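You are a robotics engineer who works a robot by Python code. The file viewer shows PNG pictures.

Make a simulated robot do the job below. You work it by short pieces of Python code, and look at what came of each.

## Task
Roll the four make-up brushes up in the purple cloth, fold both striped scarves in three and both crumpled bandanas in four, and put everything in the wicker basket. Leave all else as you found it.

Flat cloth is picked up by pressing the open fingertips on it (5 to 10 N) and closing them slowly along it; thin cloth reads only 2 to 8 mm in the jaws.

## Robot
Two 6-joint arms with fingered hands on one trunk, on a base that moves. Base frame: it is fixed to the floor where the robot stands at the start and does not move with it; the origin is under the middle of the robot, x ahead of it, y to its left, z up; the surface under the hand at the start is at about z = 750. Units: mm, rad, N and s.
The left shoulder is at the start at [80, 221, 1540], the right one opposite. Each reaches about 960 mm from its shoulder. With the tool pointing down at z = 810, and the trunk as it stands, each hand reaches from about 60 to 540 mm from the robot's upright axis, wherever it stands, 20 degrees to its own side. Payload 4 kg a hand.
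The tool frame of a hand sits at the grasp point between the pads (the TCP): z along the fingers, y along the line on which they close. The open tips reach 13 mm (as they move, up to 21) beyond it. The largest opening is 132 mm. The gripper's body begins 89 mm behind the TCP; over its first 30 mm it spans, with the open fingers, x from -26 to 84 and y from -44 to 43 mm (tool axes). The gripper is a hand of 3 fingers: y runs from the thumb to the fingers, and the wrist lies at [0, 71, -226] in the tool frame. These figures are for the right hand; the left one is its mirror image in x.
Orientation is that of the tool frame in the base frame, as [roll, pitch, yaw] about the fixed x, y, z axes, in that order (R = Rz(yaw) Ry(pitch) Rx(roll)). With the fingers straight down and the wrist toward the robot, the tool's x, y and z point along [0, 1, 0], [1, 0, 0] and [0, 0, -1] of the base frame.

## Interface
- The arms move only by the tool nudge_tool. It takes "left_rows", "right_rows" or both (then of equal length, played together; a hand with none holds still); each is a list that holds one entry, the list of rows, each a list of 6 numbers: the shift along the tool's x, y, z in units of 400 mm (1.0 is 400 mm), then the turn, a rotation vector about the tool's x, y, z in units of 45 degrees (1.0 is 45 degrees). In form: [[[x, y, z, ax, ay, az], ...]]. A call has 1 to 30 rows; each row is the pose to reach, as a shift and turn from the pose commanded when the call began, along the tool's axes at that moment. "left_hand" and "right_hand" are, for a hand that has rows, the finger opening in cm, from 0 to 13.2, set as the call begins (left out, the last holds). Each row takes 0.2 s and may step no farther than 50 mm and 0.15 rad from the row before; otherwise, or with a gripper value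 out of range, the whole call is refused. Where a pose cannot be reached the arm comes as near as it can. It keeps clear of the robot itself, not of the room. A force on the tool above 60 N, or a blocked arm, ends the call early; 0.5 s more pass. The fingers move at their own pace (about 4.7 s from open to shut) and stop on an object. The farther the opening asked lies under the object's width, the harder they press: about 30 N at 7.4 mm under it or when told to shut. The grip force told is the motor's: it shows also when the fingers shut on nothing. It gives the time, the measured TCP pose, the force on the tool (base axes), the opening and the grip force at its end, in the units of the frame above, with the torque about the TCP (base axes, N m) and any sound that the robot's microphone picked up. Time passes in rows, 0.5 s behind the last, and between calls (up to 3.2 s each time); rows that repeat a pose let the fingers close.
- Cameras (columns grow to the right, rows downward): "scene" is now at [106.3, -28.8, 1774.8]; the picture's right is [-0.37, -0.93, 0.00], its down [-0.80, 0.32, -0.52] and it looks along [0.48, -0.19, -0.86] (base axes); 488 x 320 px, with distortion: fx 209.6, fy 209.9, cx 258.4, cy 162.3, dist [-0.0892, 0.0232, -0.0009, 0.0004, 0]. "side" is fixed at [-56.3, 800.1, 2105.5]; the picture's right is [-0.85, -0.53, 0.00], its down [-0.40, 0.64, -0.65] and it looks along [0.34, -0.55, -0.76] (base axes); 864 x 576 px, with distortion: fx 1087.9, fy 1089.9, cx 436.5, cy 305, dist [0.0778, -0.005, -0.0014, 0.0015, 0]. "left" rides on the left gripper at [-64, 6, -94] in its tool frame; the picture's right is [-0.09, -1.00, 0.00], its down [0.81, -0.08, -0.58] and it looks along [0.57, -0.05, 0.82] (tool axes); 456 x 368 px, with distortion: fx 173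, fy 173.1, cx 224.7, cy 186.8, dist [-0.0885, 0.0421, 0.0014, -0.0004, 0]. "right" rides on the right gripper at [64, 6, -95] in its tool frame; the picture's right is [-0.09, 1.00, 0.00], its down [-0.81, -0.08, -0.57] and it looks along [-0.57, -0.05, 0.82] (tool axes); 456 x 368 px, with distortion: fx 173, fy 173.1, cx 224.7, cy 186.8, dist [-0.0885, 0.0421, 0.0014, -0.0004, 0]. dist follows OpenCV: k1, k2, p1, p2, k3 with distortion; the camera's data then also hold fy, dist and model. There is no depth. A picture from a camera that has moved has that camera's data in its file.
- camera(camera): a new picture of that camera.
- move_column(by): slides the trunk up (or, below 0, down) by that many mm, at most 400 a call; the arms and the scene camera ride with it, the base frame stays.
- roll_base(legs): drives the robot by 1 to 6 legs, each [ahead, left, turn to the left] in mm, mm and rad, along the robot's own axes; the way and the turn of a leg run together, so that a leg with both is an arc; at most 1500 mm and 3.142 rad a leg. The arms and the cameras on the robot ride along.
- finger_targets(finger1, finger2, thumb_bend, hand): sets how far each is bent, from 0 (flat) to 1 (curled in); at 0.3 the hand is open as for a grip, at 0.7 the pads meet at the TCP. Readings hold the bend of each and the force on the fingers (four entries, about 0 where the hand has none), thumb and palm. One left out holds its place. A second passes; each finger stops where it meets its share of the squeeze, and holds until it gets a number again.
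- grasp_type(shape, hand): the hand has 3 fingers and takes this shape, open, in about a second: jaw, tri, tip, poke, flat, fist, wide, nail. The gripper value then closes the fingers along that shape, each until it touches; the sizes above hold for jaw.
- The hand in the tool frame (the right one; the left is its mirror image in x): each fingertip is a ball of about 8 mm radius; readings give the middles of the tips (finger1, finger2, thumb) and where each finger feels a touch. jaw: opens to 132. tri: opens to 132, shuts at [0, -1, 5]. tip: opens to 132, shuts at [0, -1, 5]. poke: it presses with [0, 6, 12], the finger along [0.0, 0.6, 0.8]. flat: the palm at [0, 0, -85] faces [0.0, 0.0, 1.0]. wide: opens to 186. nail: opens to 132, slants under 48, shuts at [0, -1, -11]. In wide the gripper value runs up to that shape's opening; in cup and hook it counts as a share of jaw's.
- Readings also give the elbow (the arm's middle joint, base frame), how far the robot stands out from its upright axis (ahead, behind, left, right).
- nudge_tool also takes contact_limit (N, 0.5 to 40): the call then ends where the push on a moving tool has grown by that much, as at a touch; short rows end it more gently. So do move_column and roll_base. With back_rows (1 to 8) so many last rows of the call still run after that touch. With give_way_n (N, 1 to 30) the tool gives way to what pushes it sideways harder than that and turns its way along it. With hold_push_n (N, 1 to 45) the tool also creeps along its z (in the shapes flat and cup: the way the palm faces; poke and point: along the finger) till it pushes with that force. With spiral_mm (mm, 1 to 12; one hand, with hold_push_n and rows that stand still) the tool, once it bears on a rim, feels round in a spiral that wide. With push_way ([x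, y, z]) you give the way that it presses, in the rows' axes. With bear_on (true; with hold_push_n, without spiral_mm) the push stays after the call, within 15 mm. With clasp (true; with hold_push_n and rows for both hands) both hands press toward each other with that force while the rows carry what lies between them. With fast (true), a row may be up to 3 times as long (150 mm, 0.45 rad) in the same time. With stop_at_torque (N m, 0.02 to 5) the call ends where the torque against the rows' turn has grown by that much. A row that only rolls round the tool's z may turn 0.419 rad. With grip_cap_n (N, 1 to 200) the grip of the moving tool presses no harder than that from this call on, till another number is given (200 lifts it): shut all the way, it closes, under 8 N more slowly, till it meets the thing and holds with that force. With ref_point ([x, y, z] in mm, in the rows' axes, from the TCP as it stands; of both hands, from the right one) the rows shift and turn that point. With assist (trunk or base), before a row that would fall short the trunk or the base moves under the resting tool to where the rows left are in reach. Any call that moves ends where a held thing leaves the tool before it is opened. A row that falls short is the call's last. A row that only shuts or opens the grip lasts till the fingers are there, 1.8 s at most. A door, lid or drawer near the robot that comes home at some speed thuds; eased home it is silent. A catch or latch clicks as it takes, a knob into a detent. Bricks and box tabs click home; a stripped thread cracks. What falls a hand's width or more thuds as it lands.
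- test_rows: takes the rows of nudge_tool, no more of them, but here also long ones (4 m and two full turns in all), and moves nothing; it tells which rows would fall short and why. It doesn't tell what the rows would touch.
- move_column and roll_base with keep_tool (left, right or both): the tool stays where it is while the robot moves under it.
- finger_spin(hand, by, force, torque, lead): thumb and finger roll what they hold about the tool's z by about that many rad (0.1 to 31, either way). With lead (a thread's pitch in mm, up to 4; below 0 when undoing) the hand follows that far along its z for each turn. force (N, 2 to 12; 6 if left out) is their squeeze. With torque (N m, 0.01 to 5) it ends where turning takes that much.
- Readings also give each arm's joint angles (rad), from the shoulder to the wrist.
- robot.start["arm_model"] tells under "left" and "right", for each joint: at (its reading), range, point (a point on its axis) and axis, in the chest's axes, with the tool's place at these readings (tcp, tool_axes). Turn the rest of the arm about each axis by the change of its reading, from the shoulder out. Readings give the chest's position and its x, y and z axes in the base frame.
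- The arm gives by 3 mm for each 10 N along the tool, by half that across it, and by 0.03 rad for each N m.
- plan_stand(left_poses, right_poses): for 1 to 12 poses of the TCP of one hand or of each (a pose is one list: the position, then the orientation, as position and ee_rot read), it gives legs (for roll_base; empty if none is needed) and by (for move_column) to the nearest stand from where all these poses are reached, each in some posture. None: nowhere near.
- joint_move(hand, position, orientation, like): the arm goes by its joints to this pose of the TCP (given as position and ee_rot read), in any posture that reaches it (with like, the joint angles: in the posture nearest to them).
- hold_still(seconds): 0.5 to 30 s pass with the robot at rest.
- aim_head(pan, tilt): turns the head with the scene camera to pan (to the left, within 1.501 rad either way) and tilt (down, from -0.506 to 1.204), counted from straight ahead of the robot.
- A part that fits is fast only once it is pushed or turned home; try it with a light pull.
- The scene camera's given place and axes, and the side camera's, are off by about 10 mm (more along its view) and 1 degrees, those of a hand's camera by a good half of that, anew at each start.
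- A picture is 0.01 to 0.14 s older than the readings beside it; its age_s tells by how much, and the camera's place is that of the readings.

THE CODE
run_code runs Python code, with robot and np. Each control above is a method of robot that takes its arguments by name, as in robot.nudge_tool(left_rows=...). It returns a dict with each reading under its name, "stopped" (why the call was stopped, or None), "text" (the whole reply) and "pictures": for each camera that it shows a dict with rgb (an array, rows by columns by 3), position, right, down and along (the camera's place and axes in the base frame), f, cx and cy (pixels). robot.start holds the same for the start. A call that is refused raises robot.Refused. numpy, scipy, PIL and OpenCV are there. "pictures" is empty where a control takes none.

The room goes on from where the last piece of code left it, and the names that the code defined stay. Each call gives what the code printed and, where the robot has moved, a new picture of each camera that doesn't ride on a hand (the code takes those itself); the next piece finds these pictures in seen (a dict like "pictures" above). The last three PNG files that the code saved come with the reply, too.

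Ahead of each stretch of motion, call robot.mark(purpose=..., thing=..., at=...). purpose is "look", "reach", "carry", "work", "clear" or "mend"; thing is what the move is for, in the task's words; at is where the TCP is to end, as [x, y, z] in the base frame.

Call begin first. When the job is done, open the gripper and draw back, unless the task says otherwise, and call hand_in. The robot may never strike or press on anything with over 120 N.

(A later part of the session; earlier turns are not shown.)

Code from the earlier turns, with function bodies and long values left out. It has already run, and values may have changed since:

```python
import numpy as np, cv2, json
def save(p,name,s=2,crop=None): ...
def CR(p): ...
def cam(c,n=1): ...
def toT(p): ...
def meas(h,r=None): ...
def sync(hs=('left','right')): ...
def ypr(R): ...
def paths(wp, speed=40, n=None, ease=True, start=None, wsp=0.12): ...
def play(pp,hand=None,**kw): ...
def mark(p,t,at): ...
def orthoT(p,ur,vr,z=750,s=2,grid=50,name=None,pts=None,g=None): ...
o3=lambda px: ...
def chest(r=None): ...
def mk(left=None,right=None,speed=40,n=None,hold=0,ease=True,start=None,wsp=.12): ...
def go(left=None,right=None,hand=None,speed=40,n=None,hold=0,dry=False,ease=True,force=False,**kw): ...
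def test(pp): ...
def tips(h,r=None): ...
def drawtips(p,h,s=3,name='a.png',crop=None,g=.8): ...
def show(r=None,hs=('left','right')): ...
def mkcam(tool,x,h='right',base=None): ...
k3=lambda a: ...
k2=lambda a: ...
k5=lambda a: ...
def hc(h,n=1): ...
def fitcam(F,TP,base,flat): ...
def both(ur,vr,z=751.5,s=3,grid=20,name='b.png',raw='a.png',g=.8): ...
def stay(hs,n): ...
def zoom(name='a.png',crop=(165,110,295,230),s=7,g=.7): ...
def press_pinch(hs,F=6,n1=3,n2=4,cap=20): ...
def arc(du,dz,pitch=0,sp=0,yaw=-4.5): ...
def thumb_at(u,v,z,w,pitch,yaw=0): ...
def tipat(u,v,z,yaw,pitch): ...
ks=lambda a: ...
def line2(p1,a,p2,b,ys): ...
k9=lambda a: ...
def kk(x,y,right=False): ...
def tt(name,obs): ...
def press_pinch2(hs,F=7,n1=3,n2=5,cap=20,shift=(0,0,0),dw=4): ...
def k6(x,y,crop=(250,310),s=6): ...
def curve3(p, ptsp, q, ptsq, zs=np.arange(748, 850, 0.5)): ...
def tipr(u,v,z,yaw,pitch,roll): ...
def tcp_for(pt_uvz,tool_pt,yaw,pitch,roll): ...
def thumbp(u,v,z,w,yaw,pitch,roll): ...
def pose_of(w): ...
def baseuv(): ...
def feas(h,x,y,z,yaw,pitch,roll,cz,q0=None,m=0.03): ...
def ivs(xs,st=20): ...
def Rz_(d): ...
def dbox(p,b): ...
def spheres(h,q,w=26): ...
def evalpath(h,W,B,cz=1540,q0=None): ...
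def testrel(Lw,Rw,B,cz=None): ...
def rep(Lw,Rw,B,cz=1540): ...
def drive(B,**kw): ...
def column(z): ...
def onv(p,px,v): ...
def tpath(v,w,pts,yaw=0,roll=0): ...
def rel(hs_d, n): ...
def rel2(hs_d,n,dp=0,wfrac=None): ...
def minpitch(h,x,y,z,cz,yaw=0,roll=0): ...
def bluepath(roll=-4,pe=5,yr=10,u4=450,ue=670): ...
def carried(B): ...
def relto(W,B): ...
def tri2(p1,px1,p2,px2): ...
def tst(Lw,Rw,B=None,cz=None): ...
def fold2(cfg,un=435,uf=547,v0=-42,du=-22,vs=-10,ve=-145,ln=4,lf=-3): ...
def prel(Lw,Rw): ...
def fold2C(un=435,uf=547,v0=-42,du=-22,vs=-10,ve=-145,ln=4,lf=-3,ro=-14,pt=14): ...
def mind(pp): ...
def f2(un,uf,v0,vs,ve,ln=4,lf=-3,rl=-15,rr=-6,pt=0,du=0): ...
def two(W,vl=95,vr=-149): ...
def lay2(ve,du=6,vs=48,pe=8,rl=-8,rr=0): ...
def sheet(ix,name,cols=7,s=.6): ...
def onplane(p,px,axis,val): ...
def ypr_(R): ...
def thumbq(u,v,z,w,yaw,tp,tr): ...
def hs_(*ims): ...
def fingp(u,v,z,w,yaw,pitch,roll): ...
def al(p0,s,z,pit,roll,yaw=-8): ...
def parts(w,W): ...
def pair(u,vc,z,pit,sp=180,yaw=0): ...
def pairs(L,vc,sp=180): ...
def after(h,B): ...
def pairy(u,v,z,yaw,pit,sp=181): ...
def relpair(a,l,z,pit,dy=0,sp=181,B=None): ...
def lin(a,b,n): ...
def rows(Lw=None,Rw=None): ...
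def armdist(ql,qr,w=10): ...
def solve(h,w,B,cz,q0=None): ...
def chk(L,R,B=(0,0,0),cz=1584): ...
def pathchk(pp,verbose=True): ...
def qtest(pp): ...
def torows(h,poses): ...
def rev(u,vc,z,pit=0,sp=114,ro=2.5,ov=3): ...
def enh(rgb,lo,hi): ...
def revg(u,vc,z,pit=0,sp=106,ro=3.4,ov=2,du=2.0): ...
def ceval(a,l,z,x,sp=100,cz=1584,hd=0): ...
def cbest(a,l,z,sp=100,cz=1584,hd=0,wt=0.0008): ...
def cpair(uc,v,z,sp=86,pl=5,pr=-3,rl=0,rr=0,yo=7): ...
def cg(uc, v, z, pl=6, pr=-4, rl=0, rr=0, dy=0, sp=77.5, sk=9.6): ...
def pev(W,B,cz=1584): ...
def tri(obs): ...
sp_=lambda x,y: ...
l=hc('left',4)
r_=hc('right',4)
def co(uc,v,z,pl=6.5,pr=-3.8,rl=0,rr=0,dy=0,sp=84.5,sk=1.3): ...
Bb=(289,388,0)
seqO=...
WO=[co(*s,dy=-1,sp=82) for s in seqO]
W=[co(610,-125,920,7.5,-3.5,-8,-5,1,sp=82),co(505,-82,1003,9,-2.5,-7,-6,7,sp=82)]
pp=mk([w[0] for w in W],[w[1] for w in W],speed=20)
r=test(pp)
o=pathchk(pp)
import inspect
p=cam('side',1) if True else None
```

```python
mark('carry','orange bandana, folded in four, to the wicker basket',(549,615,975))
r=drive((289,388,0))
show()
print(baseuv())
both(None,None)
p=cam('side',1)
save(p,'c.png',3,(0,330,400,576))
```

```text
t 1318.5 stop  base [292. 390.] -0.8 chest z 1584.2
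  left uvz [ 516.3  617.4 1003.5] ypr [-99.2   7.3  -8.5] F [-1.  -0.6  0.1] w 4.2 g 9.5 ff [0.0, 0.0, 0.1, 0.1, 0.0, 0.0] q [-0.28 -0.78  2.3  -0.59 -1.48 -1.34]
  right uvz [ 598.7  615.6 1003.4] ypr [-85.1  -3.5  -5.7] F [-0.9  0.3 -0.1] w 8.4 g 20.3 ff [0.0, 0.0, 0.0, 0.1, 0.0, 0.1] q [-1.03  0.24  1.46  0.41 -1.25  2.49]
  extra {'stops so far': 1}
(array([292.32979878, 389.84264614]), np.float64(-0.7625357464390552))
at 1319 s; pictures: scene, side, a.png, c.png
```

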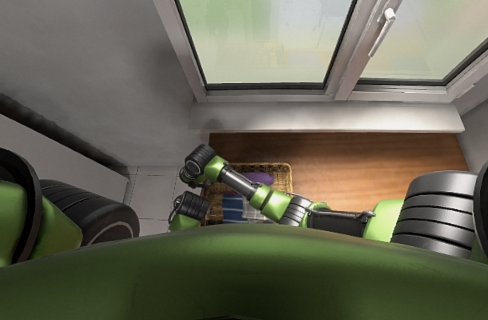

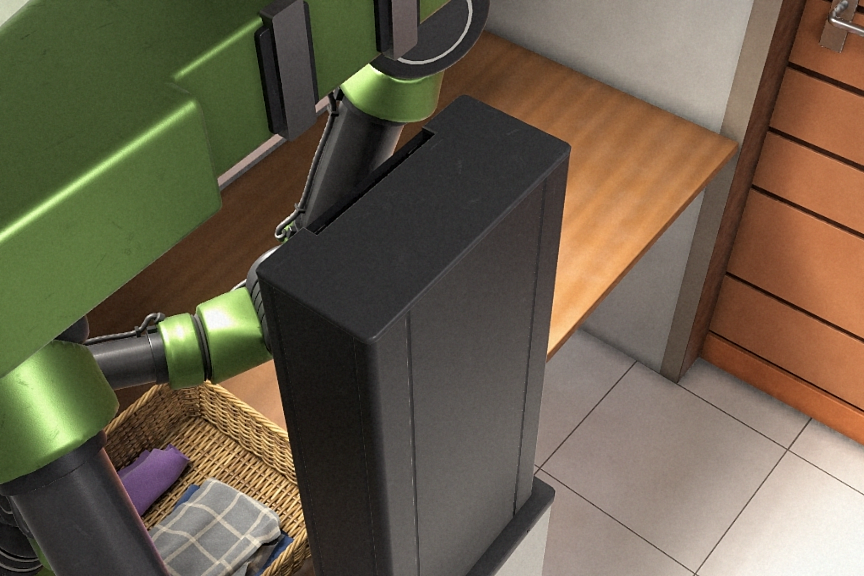

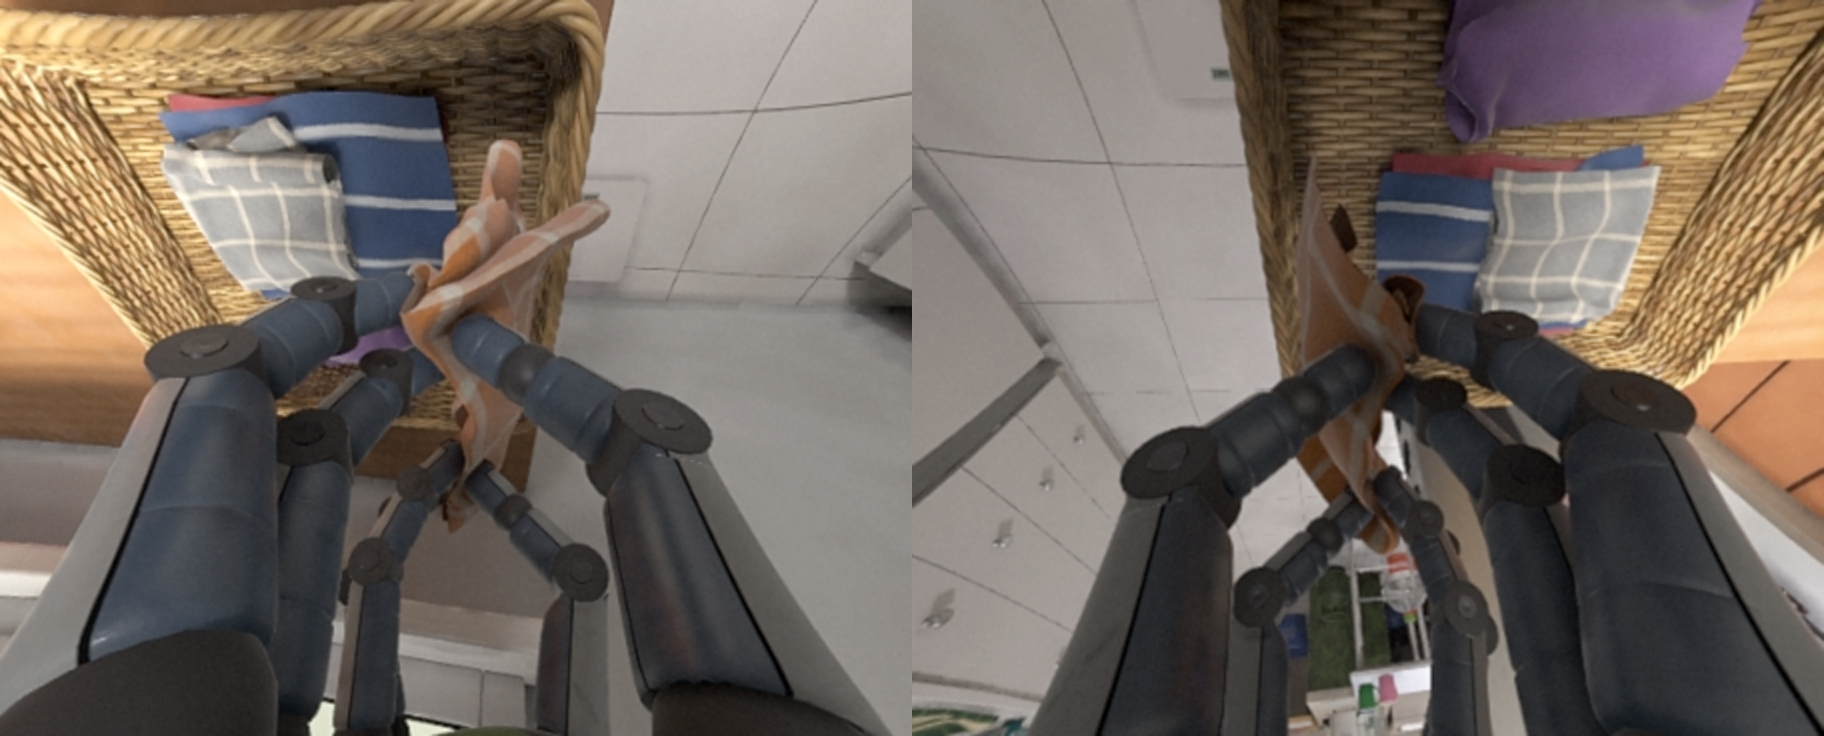

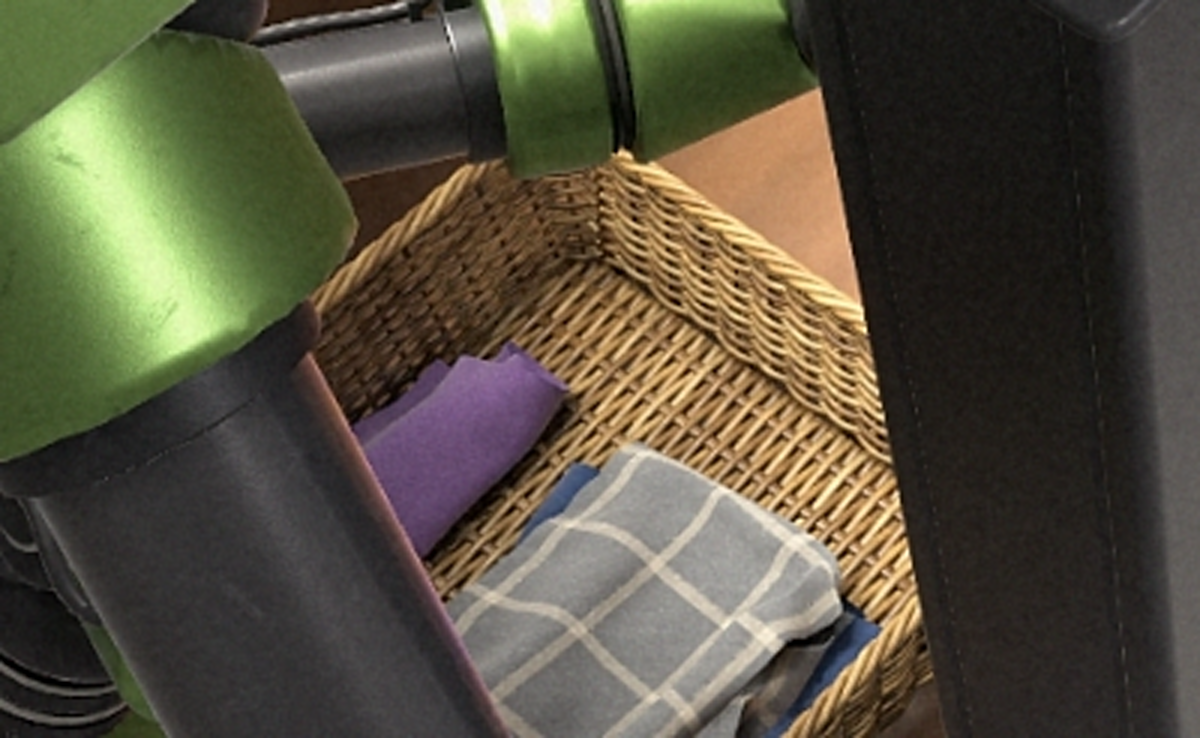

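```python
pL=hc('left',2); pR=hc('right',2)
for n,p in (('L',pL),('R',pR)):
    print(n,toT(np.array(p['position'])).round(1))
for z in (844,):
    for px in [(560,270),(570,180),(585,80),(575,30),(597,150),(575,260)]:
        print('L rim',px,np.round(onplane(pL,(px[0]/2,px[1]/2),z),0))
    for px in [(1240,100),(1255,200),(1270,300),(1222,30)]:
        print('R rim',px,np.round(onplane(pR,((px[0]-912)/2,px[1]/2),z),0))
for z in (870,890,910,930):
    print(z,'flap',np.round(onplane(pL,(304,102.5),z),0),'low tube',np.round(onplane(pL,(252,72),z),0),'R corner',np.round(onplane(pR,((1313-912)/2,156/2),z),0))
both((400,780),((300,700),(300,700)),z=775,s=2,grid=20)
```

```text
L [ 449.3  630.  1088.1]
R [ 665.5  625.6 1088. ]
Traceback (most recent call last):
  File "code522", line 6, in <module>
    print('L rim',px,np.round(onplane(pL,(px[0]/2,px[1]/2),z),0))
                              ~~~~~~~^^^^^^^^^^^^^^^^^^^^^^^^
TypeError: onplane() missing 1 required positional argument: 'val'
at 1319 s; pictures: none, as the robot has not moved
```

```python
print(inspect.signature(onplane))
def op(p,px,z): return np.round(onplane(p,px,2,z),0)
try:
    print(op(pL,(280,135),844))
except Exception as e:
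    print(e)
    try: print(onplane(pL,(280,135),'z',844))
    except Exception as e: print(e)
both((400,780),((300,700),(300,700)),z=775,s=2,grid=20)
```

```text
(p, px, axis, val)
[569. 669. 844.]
at 1319 s; pictures: a.png, b.png
```

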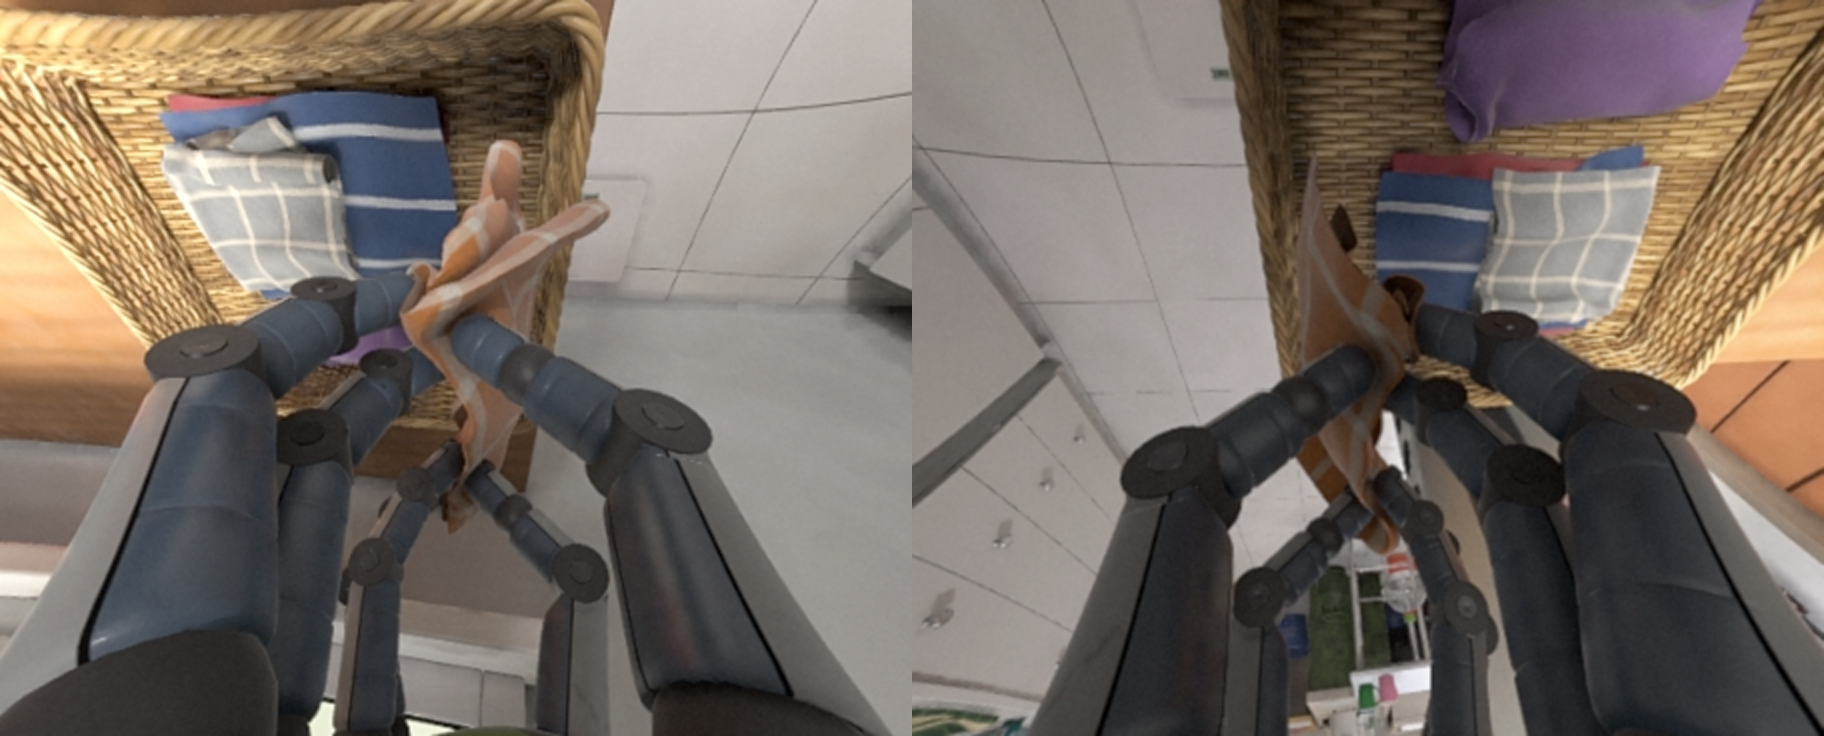

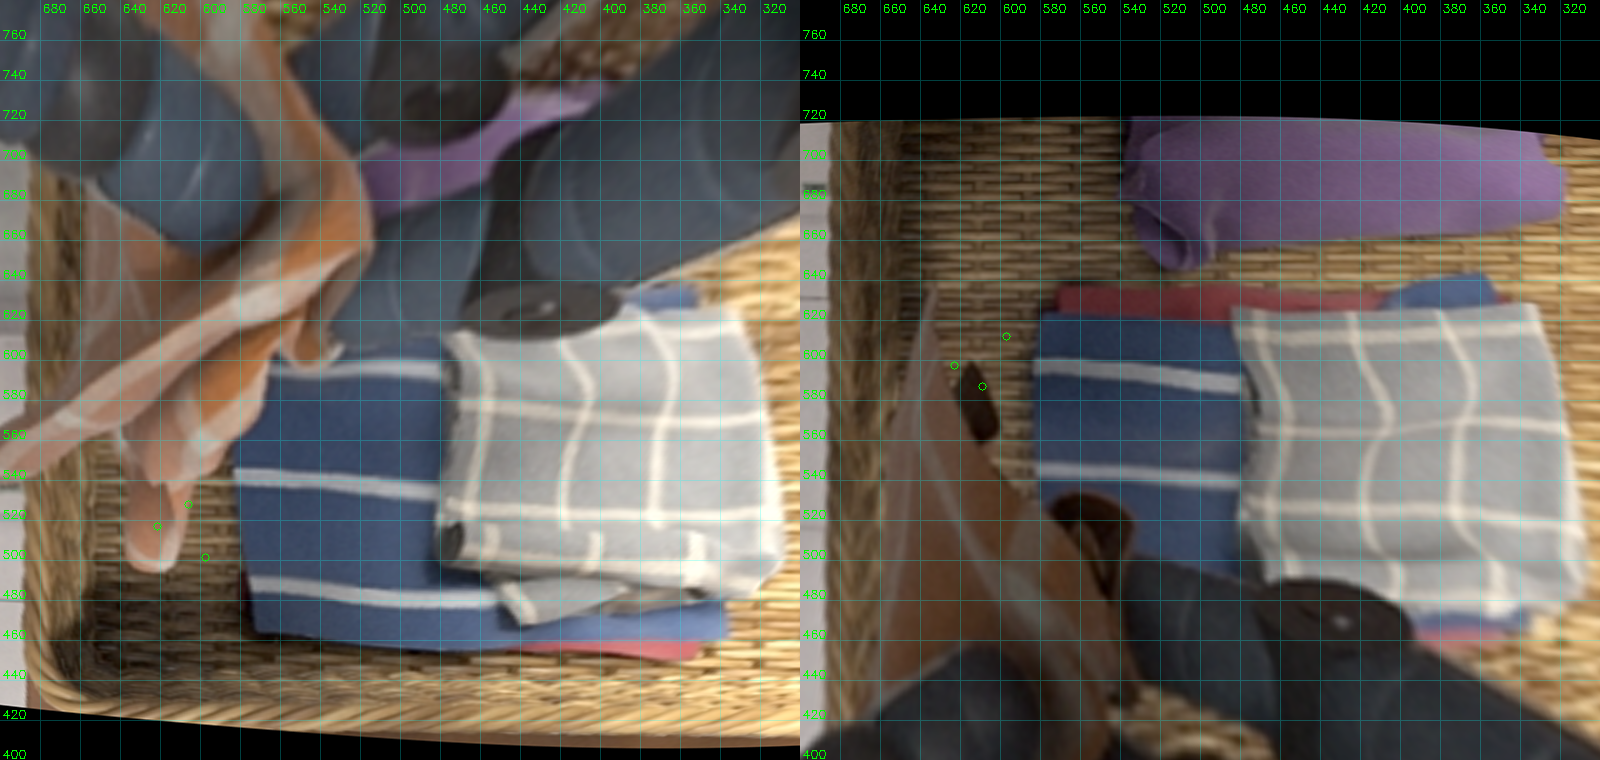

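```python
for z in (844,):
    for px in [(560,270),(570,180),(585,80),(575,30),(597,100),(577,200),(555,200),(300,20),(300,48)]:
        print('L rim',px,op(pL,(px[0]/2,px[1]/2),z))
    for px in [(1240,100),(1255,200),(1270,300),(1222,30),(1262,100),(1275,200)]:
        print('R rim',px,op(pR,((px[0]-912)/2,px[1]/2),z))
for z in (870,890,910,930):
    print(z,'flap',op(pL,(304,102.5),z),'low tube',op(pL,(252,72),z),'R corner',op(pR,((1313-912)/2,156/2),z),'R low',op(pR,((1338-912)/2,208/2),z))
for px in [(530,100),(535,200),(500,80)]:
    print('floor L',op(pL,(px[0]/2,px[1]/2),760))
for px in [(1290,50),(1295,150)]:
    print('floor R',op(pR,((px[0]-912)/2,px[1]/2),760))
```

```text
L rim (560, 270) [569. 669. 844.]
L rim (570, 180) [508. 667. 844.]
L rim (585, 80) [458. 667. 844.]
L rim (575, 30) [439. 659. 844.]
L rim (597, 100) [467. 675. 844.]
L rim (577, 200) [520. 673. 844.]
L rim (555, 200) [520. 659. 844.]
L rim (300, 20) [425. 515. 844.]
L rim (300, 48) [435. 511. 844.]
R rim (1240, 100) [670. 670. 844.]
R rim (1255, 200) [618. 671. 844.]
R rim (1270, 300) [547. 672. 844.]
R rim (1222, 30) [697. 673. 844.]
R rim (1262, 100) [670. 658. 844.]
R rim (1275, 200) [617. 658. 844.]
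870 flap [515. 686. 870.] low tube [483. 626. 870.] R corner [644. 631. 870.] R low [617. 618. 870.]
890 flap [509. 681. 890.] low tube [480. 626. 890.] R corner [646. 630. 890.] R low [621. 619. 890.]
910 flap [503. 676. 910.] low tube [476. 627. 910.] R corner [648. 630. 910.] R low [626. 620. 910.]
930 flap [497. 671. 930.] low tube [473. 627. 930.] R corner [650. 629. 930.] R low [630. 620. 930.]
floor L [471. 642. 760.]
floor L [544. 652. 760.]
floor L [458. 620. 760.]
floor R [699. 644. 760.]
floor R [638. 648. 760.]
at 1319 s; pictures: none, as the robot has not moved
```

```python
seqA=[(552,600,975,8,-3,-5,-4),(549,596,935,7,-4,-2,-1),(549,603,900,7,-4,0,0)]
WA=[co(*s,dy=-1,sp=82) for s in seqA]
print(np.round(WA,1))
pp=mk([w[0] for w in WA],[w[1] for w in WA],speed=20)
r=test(pp); print(r['text'][:200])
c=pathchk(pp); print(np.round(c,0) if c is not None else None)
```

```text
[[[511.  600.1 975.  -98.    8.   -5. ]
  [593.  599.9 975.  -84.   -3.   -4. ]]

 [[508.  596.1 935.  -98.    7.   -2. ]
  [590.  595.9 935.  -84.   -4.   -1. ]]

 [[508.  603.1 900.  -98.    7.    0. ]
  [590.  602.9 900.  -84.   -4.    0. ]]]
test 7 rows: ['every row is in reach']
every row is in reach
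left fingertips at the last pose, as now bent (base frame): [[547.0, 531.0, 895.0], [574.0, 538.0, 893.0], [565.0, 554.0, 899.0]]
right fingertips at the last pose, as now bent (
ok 1 mg 0.3 d [15, 15, 15, 15, 15, 15, 15] q5min 0.93
[[ 1.  0. 15.  2.  1.]
 [ 1.  0. 15.  2.  1.]
 [ 1.  0. 15.  2.  1.]
 [ 1.  0. 15.  2.  1.]
 [ 1.  0. 15.  2.  1.]
 [ 1.  0. 15.  2.  1.]
 [ 1.  0. 15.  2.  1.]]
at 1319 s; pictures: scene, side
```

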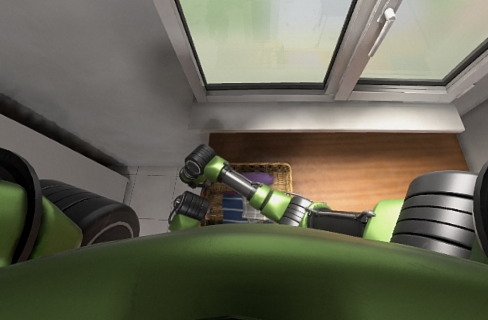

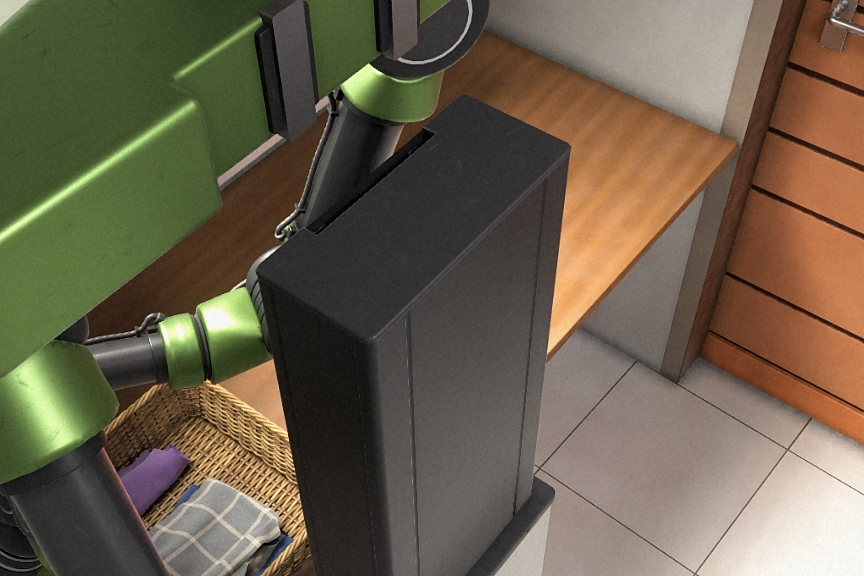

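```python
mark('carry','orange bandana, folded in four, into the wicker basket',(549,512,796))
play(pp)
show()
both((400,780),((380,720),(380,720)),z=775,s=2,grid=20)
```

```text
t 1321.4 stop  base [292. 390.] -0.8 chest z 1584.2
  left uvz [508.  601.8 900.7] ypr [-97.9   6.8   0.1] F [-0.8 -1.  -0.5] w 4.2 g 9.2 ff [0.0, 0.0, 0.0, 0.1, 0.0, 0.0] q [-0.68 -0.64  1.91 -0.65 -1.61 -0.88]
  right uvz [590.  602.7 900.2] ypr [-84.   -4.1   0.3] F [-0.7 -0.3  0.1] w 8.4 g 20.0 ff [0.1, 0.2, 0.1, 0.1, 0.1, 0.1] q [-1.    0.18  1.21  0.6  -0.93  2.23]
  extra {'stops so far': 1}
at 1321 s; pictures: scene, side, a.png, b.png
```

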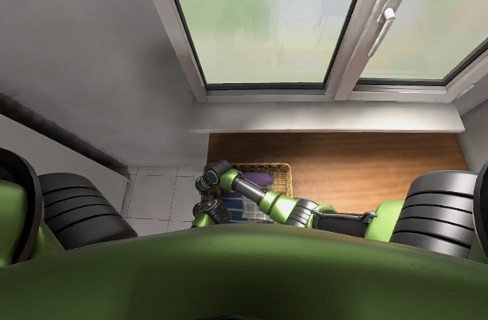

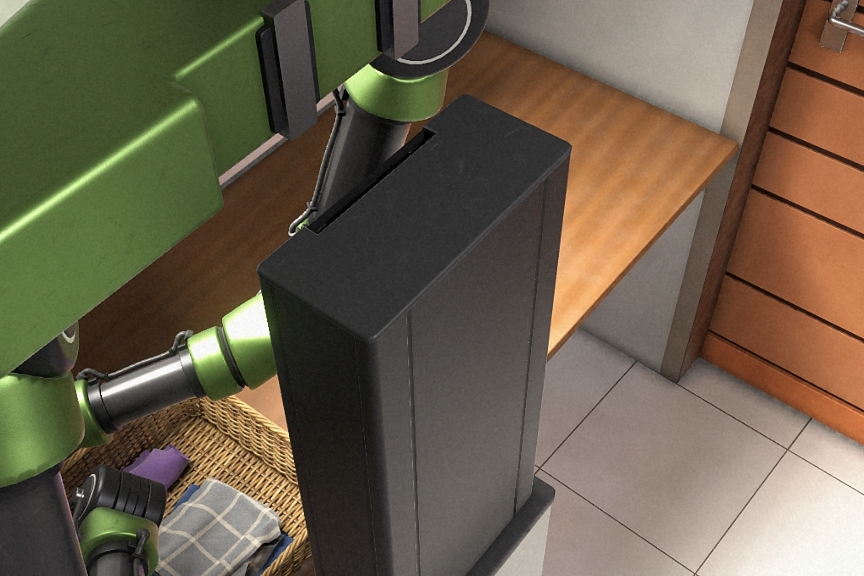

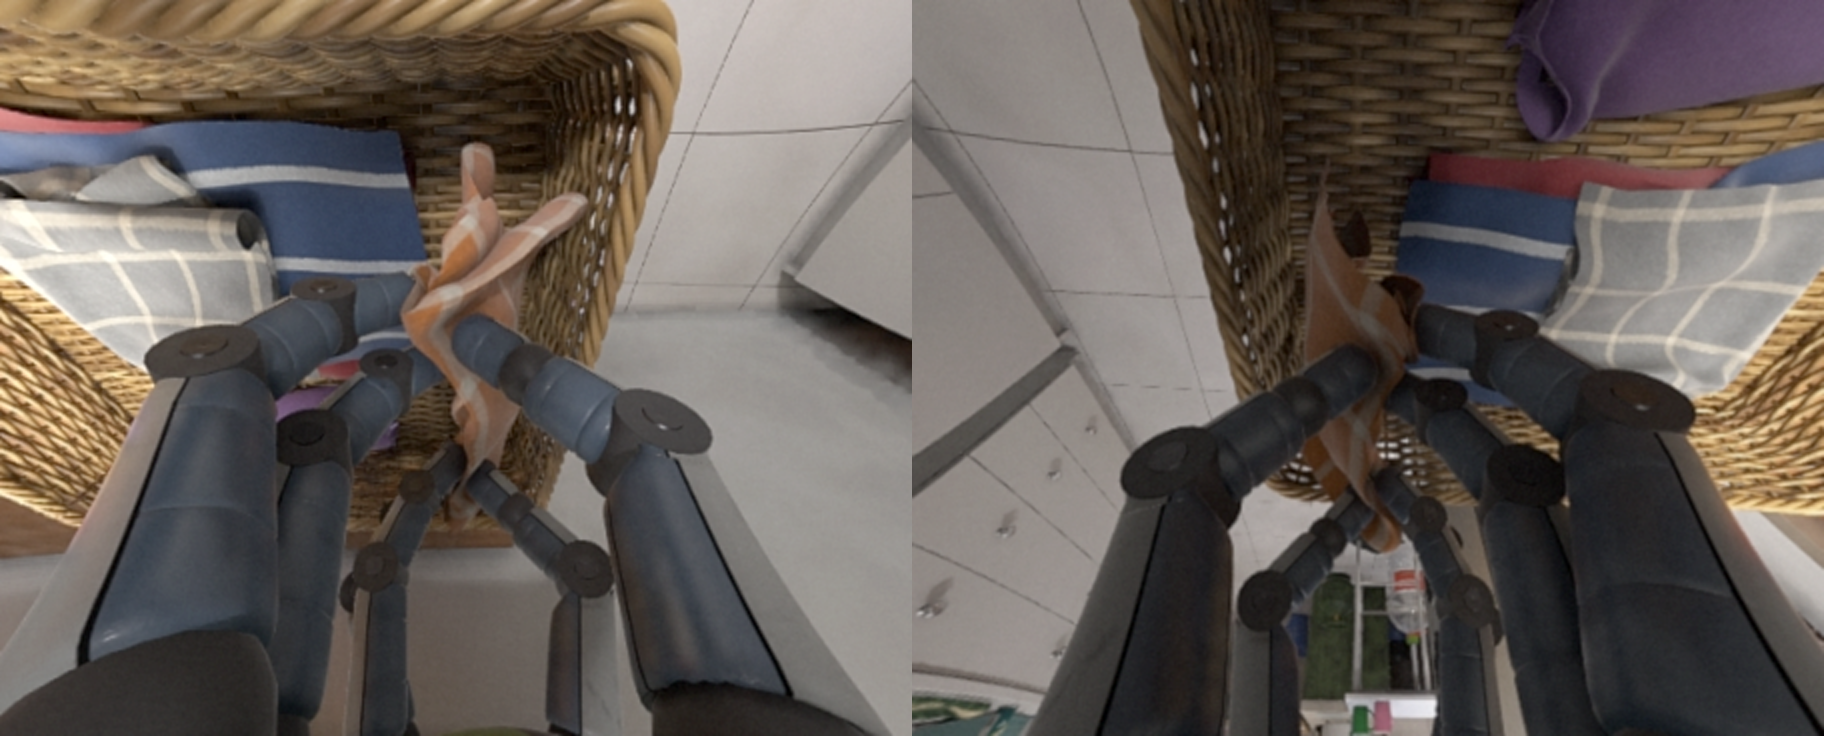

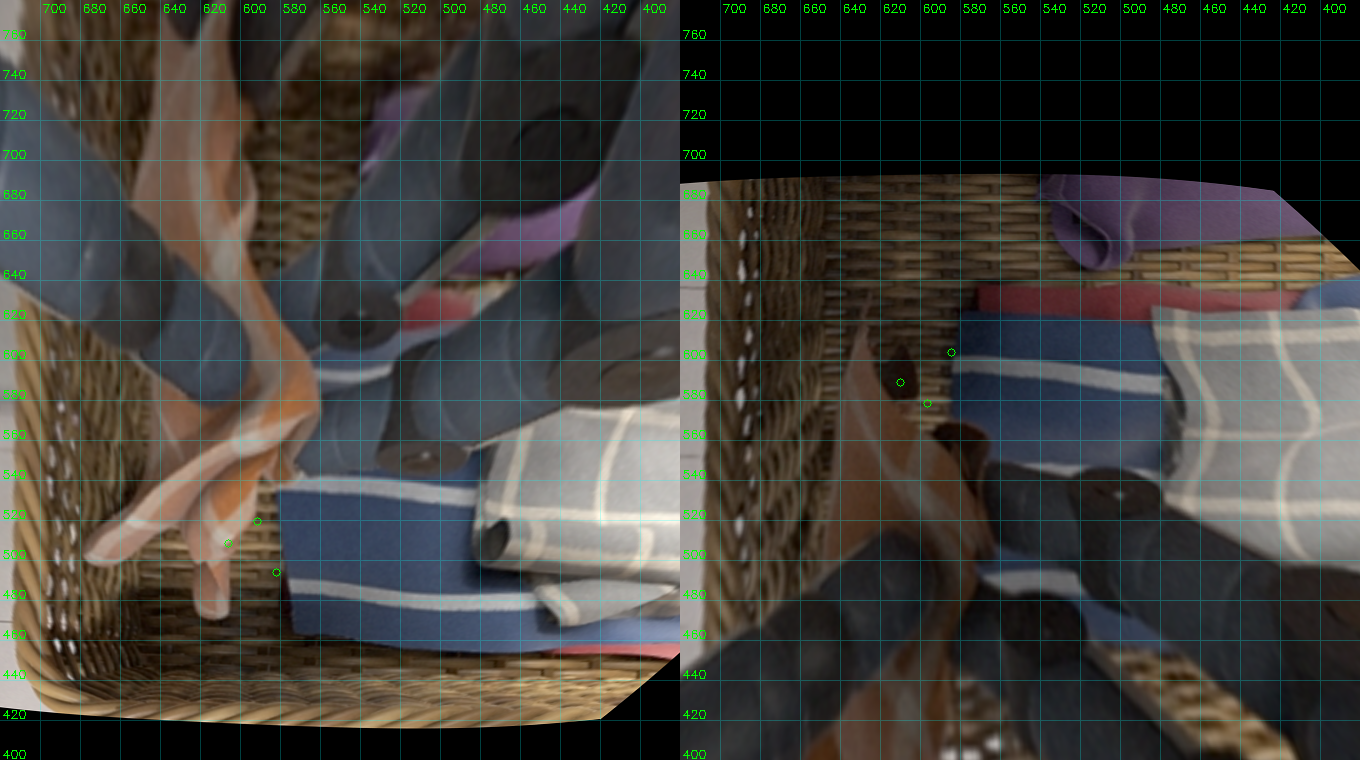

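```python
seqB=[(549,601,884,7,-4,0,0),(549,590,863,7,-4,0,1),(549,563,834,7,-4,-2,1),(549,534,809,7,-4,-6,-3),(549,511,796,7,-4,-9,-6)]
WB=[co(*s,dy=-1,sp=82) for s in seqB]
pp=mk([w[0] for w in WB],[w[1] for w in WB],speed=16)
r=test(pp)
c=pathchk(pp)
if 'every row' in r['text'] and c[:,2].min()>=3:
    play(pp)
    show()
    both((400,740),((380,700),(380,700)),z=775,s=2.5,grid=20)
```

```text
test 11 rows: ['every row is in reach']
ok 1 mg 0.43 d [15, 15, 15, 15, 15, 15, 15, 15, 15, 15, 15] q5min 0.79
t 1324.0 stop  base [292. 390.] -0.8 chest z 1584.2
  left uvz [507.8 509.6 796.4] ypr [-98.    6.8  -8.8] F [-1.2 -0.3  0. ] w 4.2 g 8.9 ff [0.0, 0.0, 0.0, 0.1, 0.0, 0.1] q [-0.95 -0.42  1.48 -0.46 -1.44 -0.54]
  right uvz [590.4 510.5 796.4] ypr [-84.   -4.1  -5.9] F [-1.   0.7  0.7] w 8.4 g 20.4 ff [0.0, 0.0, 0.1, 0.1, 0.0, 0.0] q [-0.9   0.16  0.93  0.67 -0.8   1.98]
  extra {'stops so far': 1}
at 1324 s; pictures: scene, side, a.png, b.png
```

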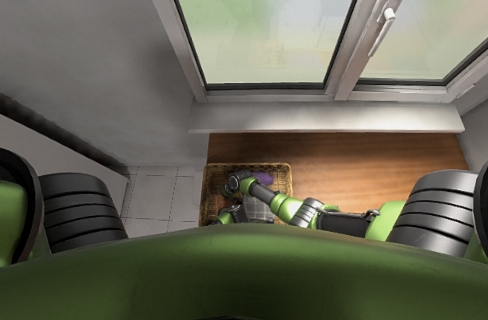

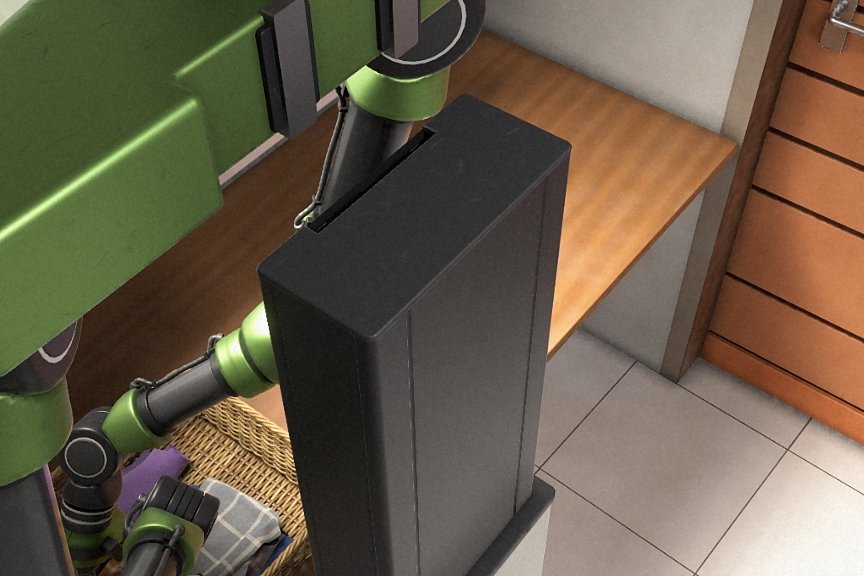

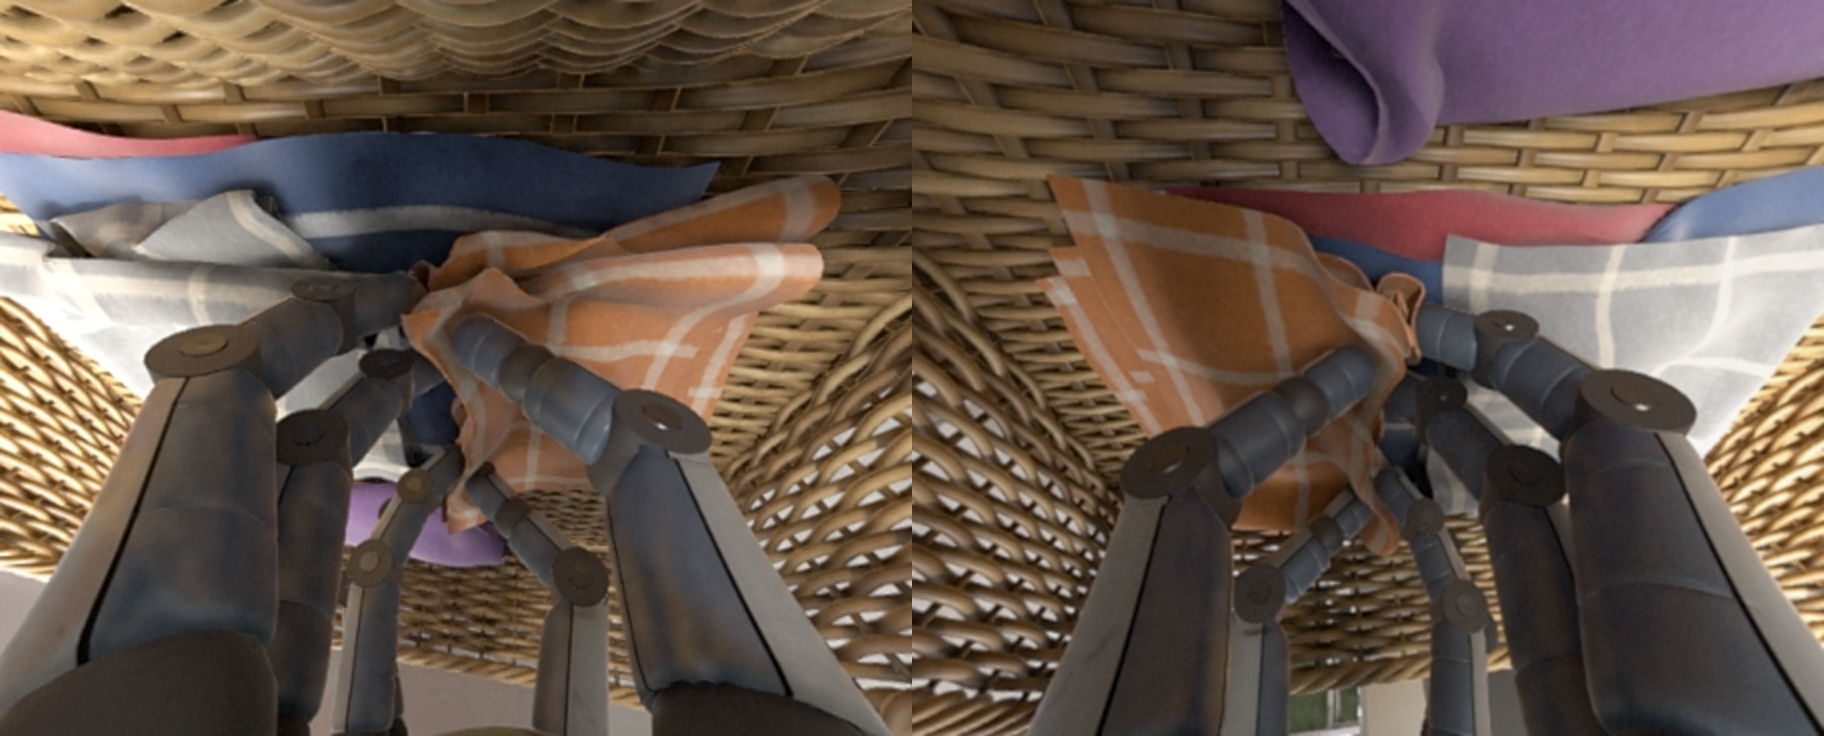

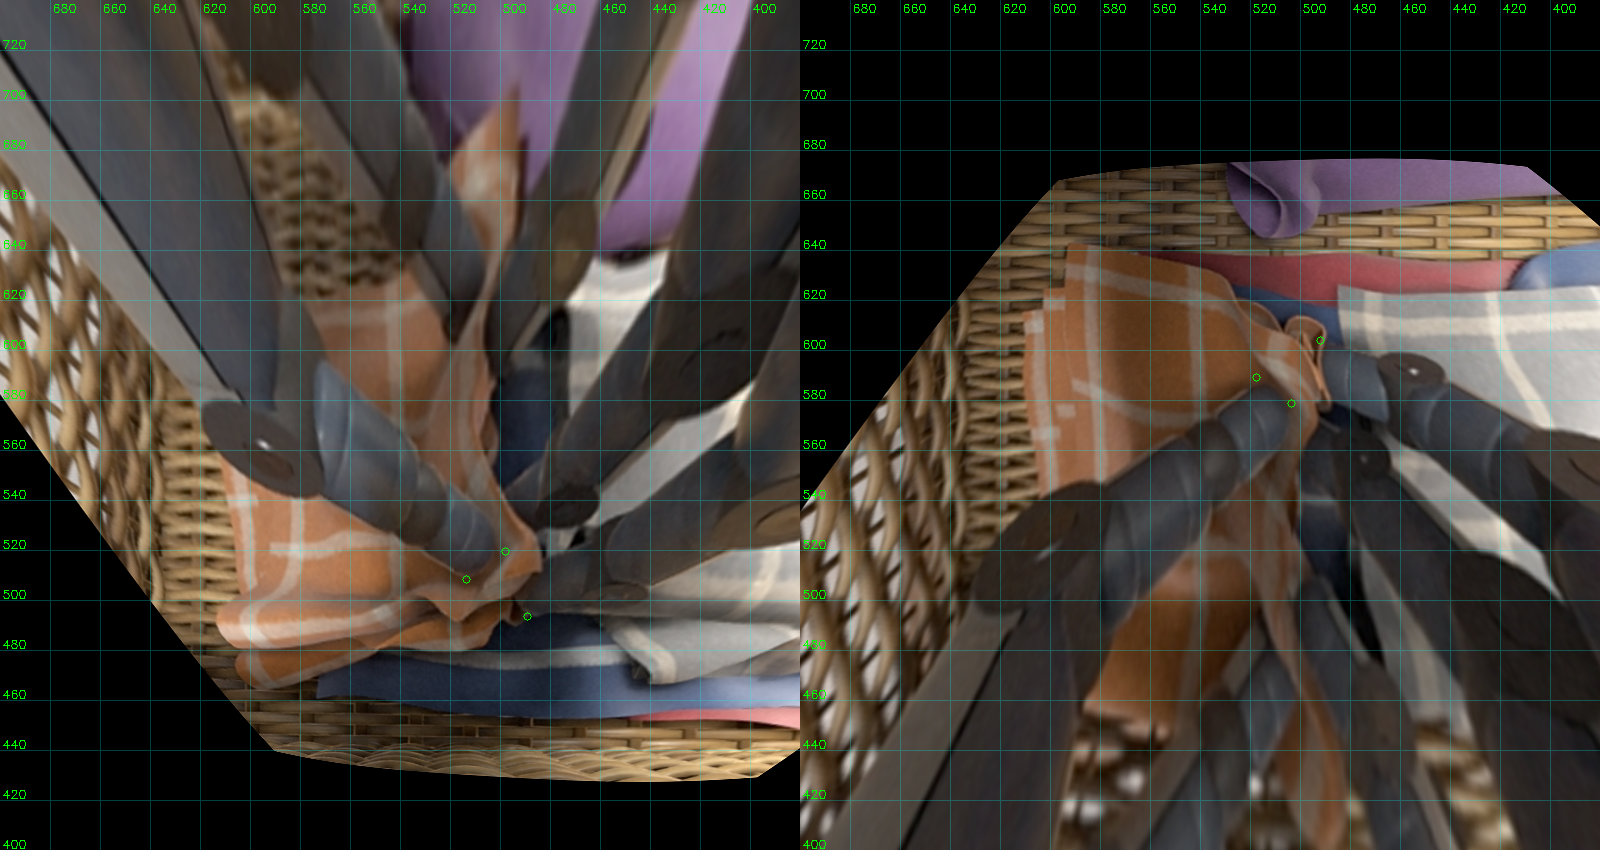

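```python
mark('clear','orange bandana',(549,514,862))
dz=[3,7,11,16,23,33,47,66]; dv=[0.5,1,2,3,3,3,3,3]; k=[0,0,0,0.1,0.2,0.35,0.55,0.8]
WW=[co(549,511+b,796+a,7,-4,-9+7*kk,-6+5*kk,dy=-1,sp=82) for a,b,kk in zip(dz,dv,k)]
pp=rows([w[0] for w in WW],[w[1] for w in WW])
r=test(pp)
c=pathchk(pp)
if 'every row' in r['text'] and c[:,2].min()>=3:
    play(pp,hand={'left':42,'right':44})
    show()
    both((400,740),((380,700),(380,700)),z=780,s=2.5,grid=20)
```

```text
test 8 rows: ['every row is in reach']
ok 1 mg 0.3 d [15, 15, 15, 15, 15, 15, 12, 8] q5min 0.81
t 1326.3 stop  base [292. 390.] -0.8 chest z 1584.2
  left uvz [507.9 512.7 862.4] ypr [-97.9   6.8  -3.4] F [-0.8 -0.9 -0.7] w 42.0 g 0.1 ff [0.1, 0.1, 0.1, 0.0, 0.0, 0.1] q [-1.01 -0.46  1.72 -0.49 -1.72 -0.6 ]
  right uvz [590.  512.7 862. ] ypr [-83.9  -3.8  -1.9] F [-1.4 -0.2  0.1] w 45.6 g 0.0 ff [0.0, 0.0, 0.0, 0.0, 0.1, 0.1] q [-0.88  0.03  1.29  0.64 -0.96  2.08]
  extra {'stops so far': 1}
at 1326 s; pictures: scene, side, a.png, b.png
```

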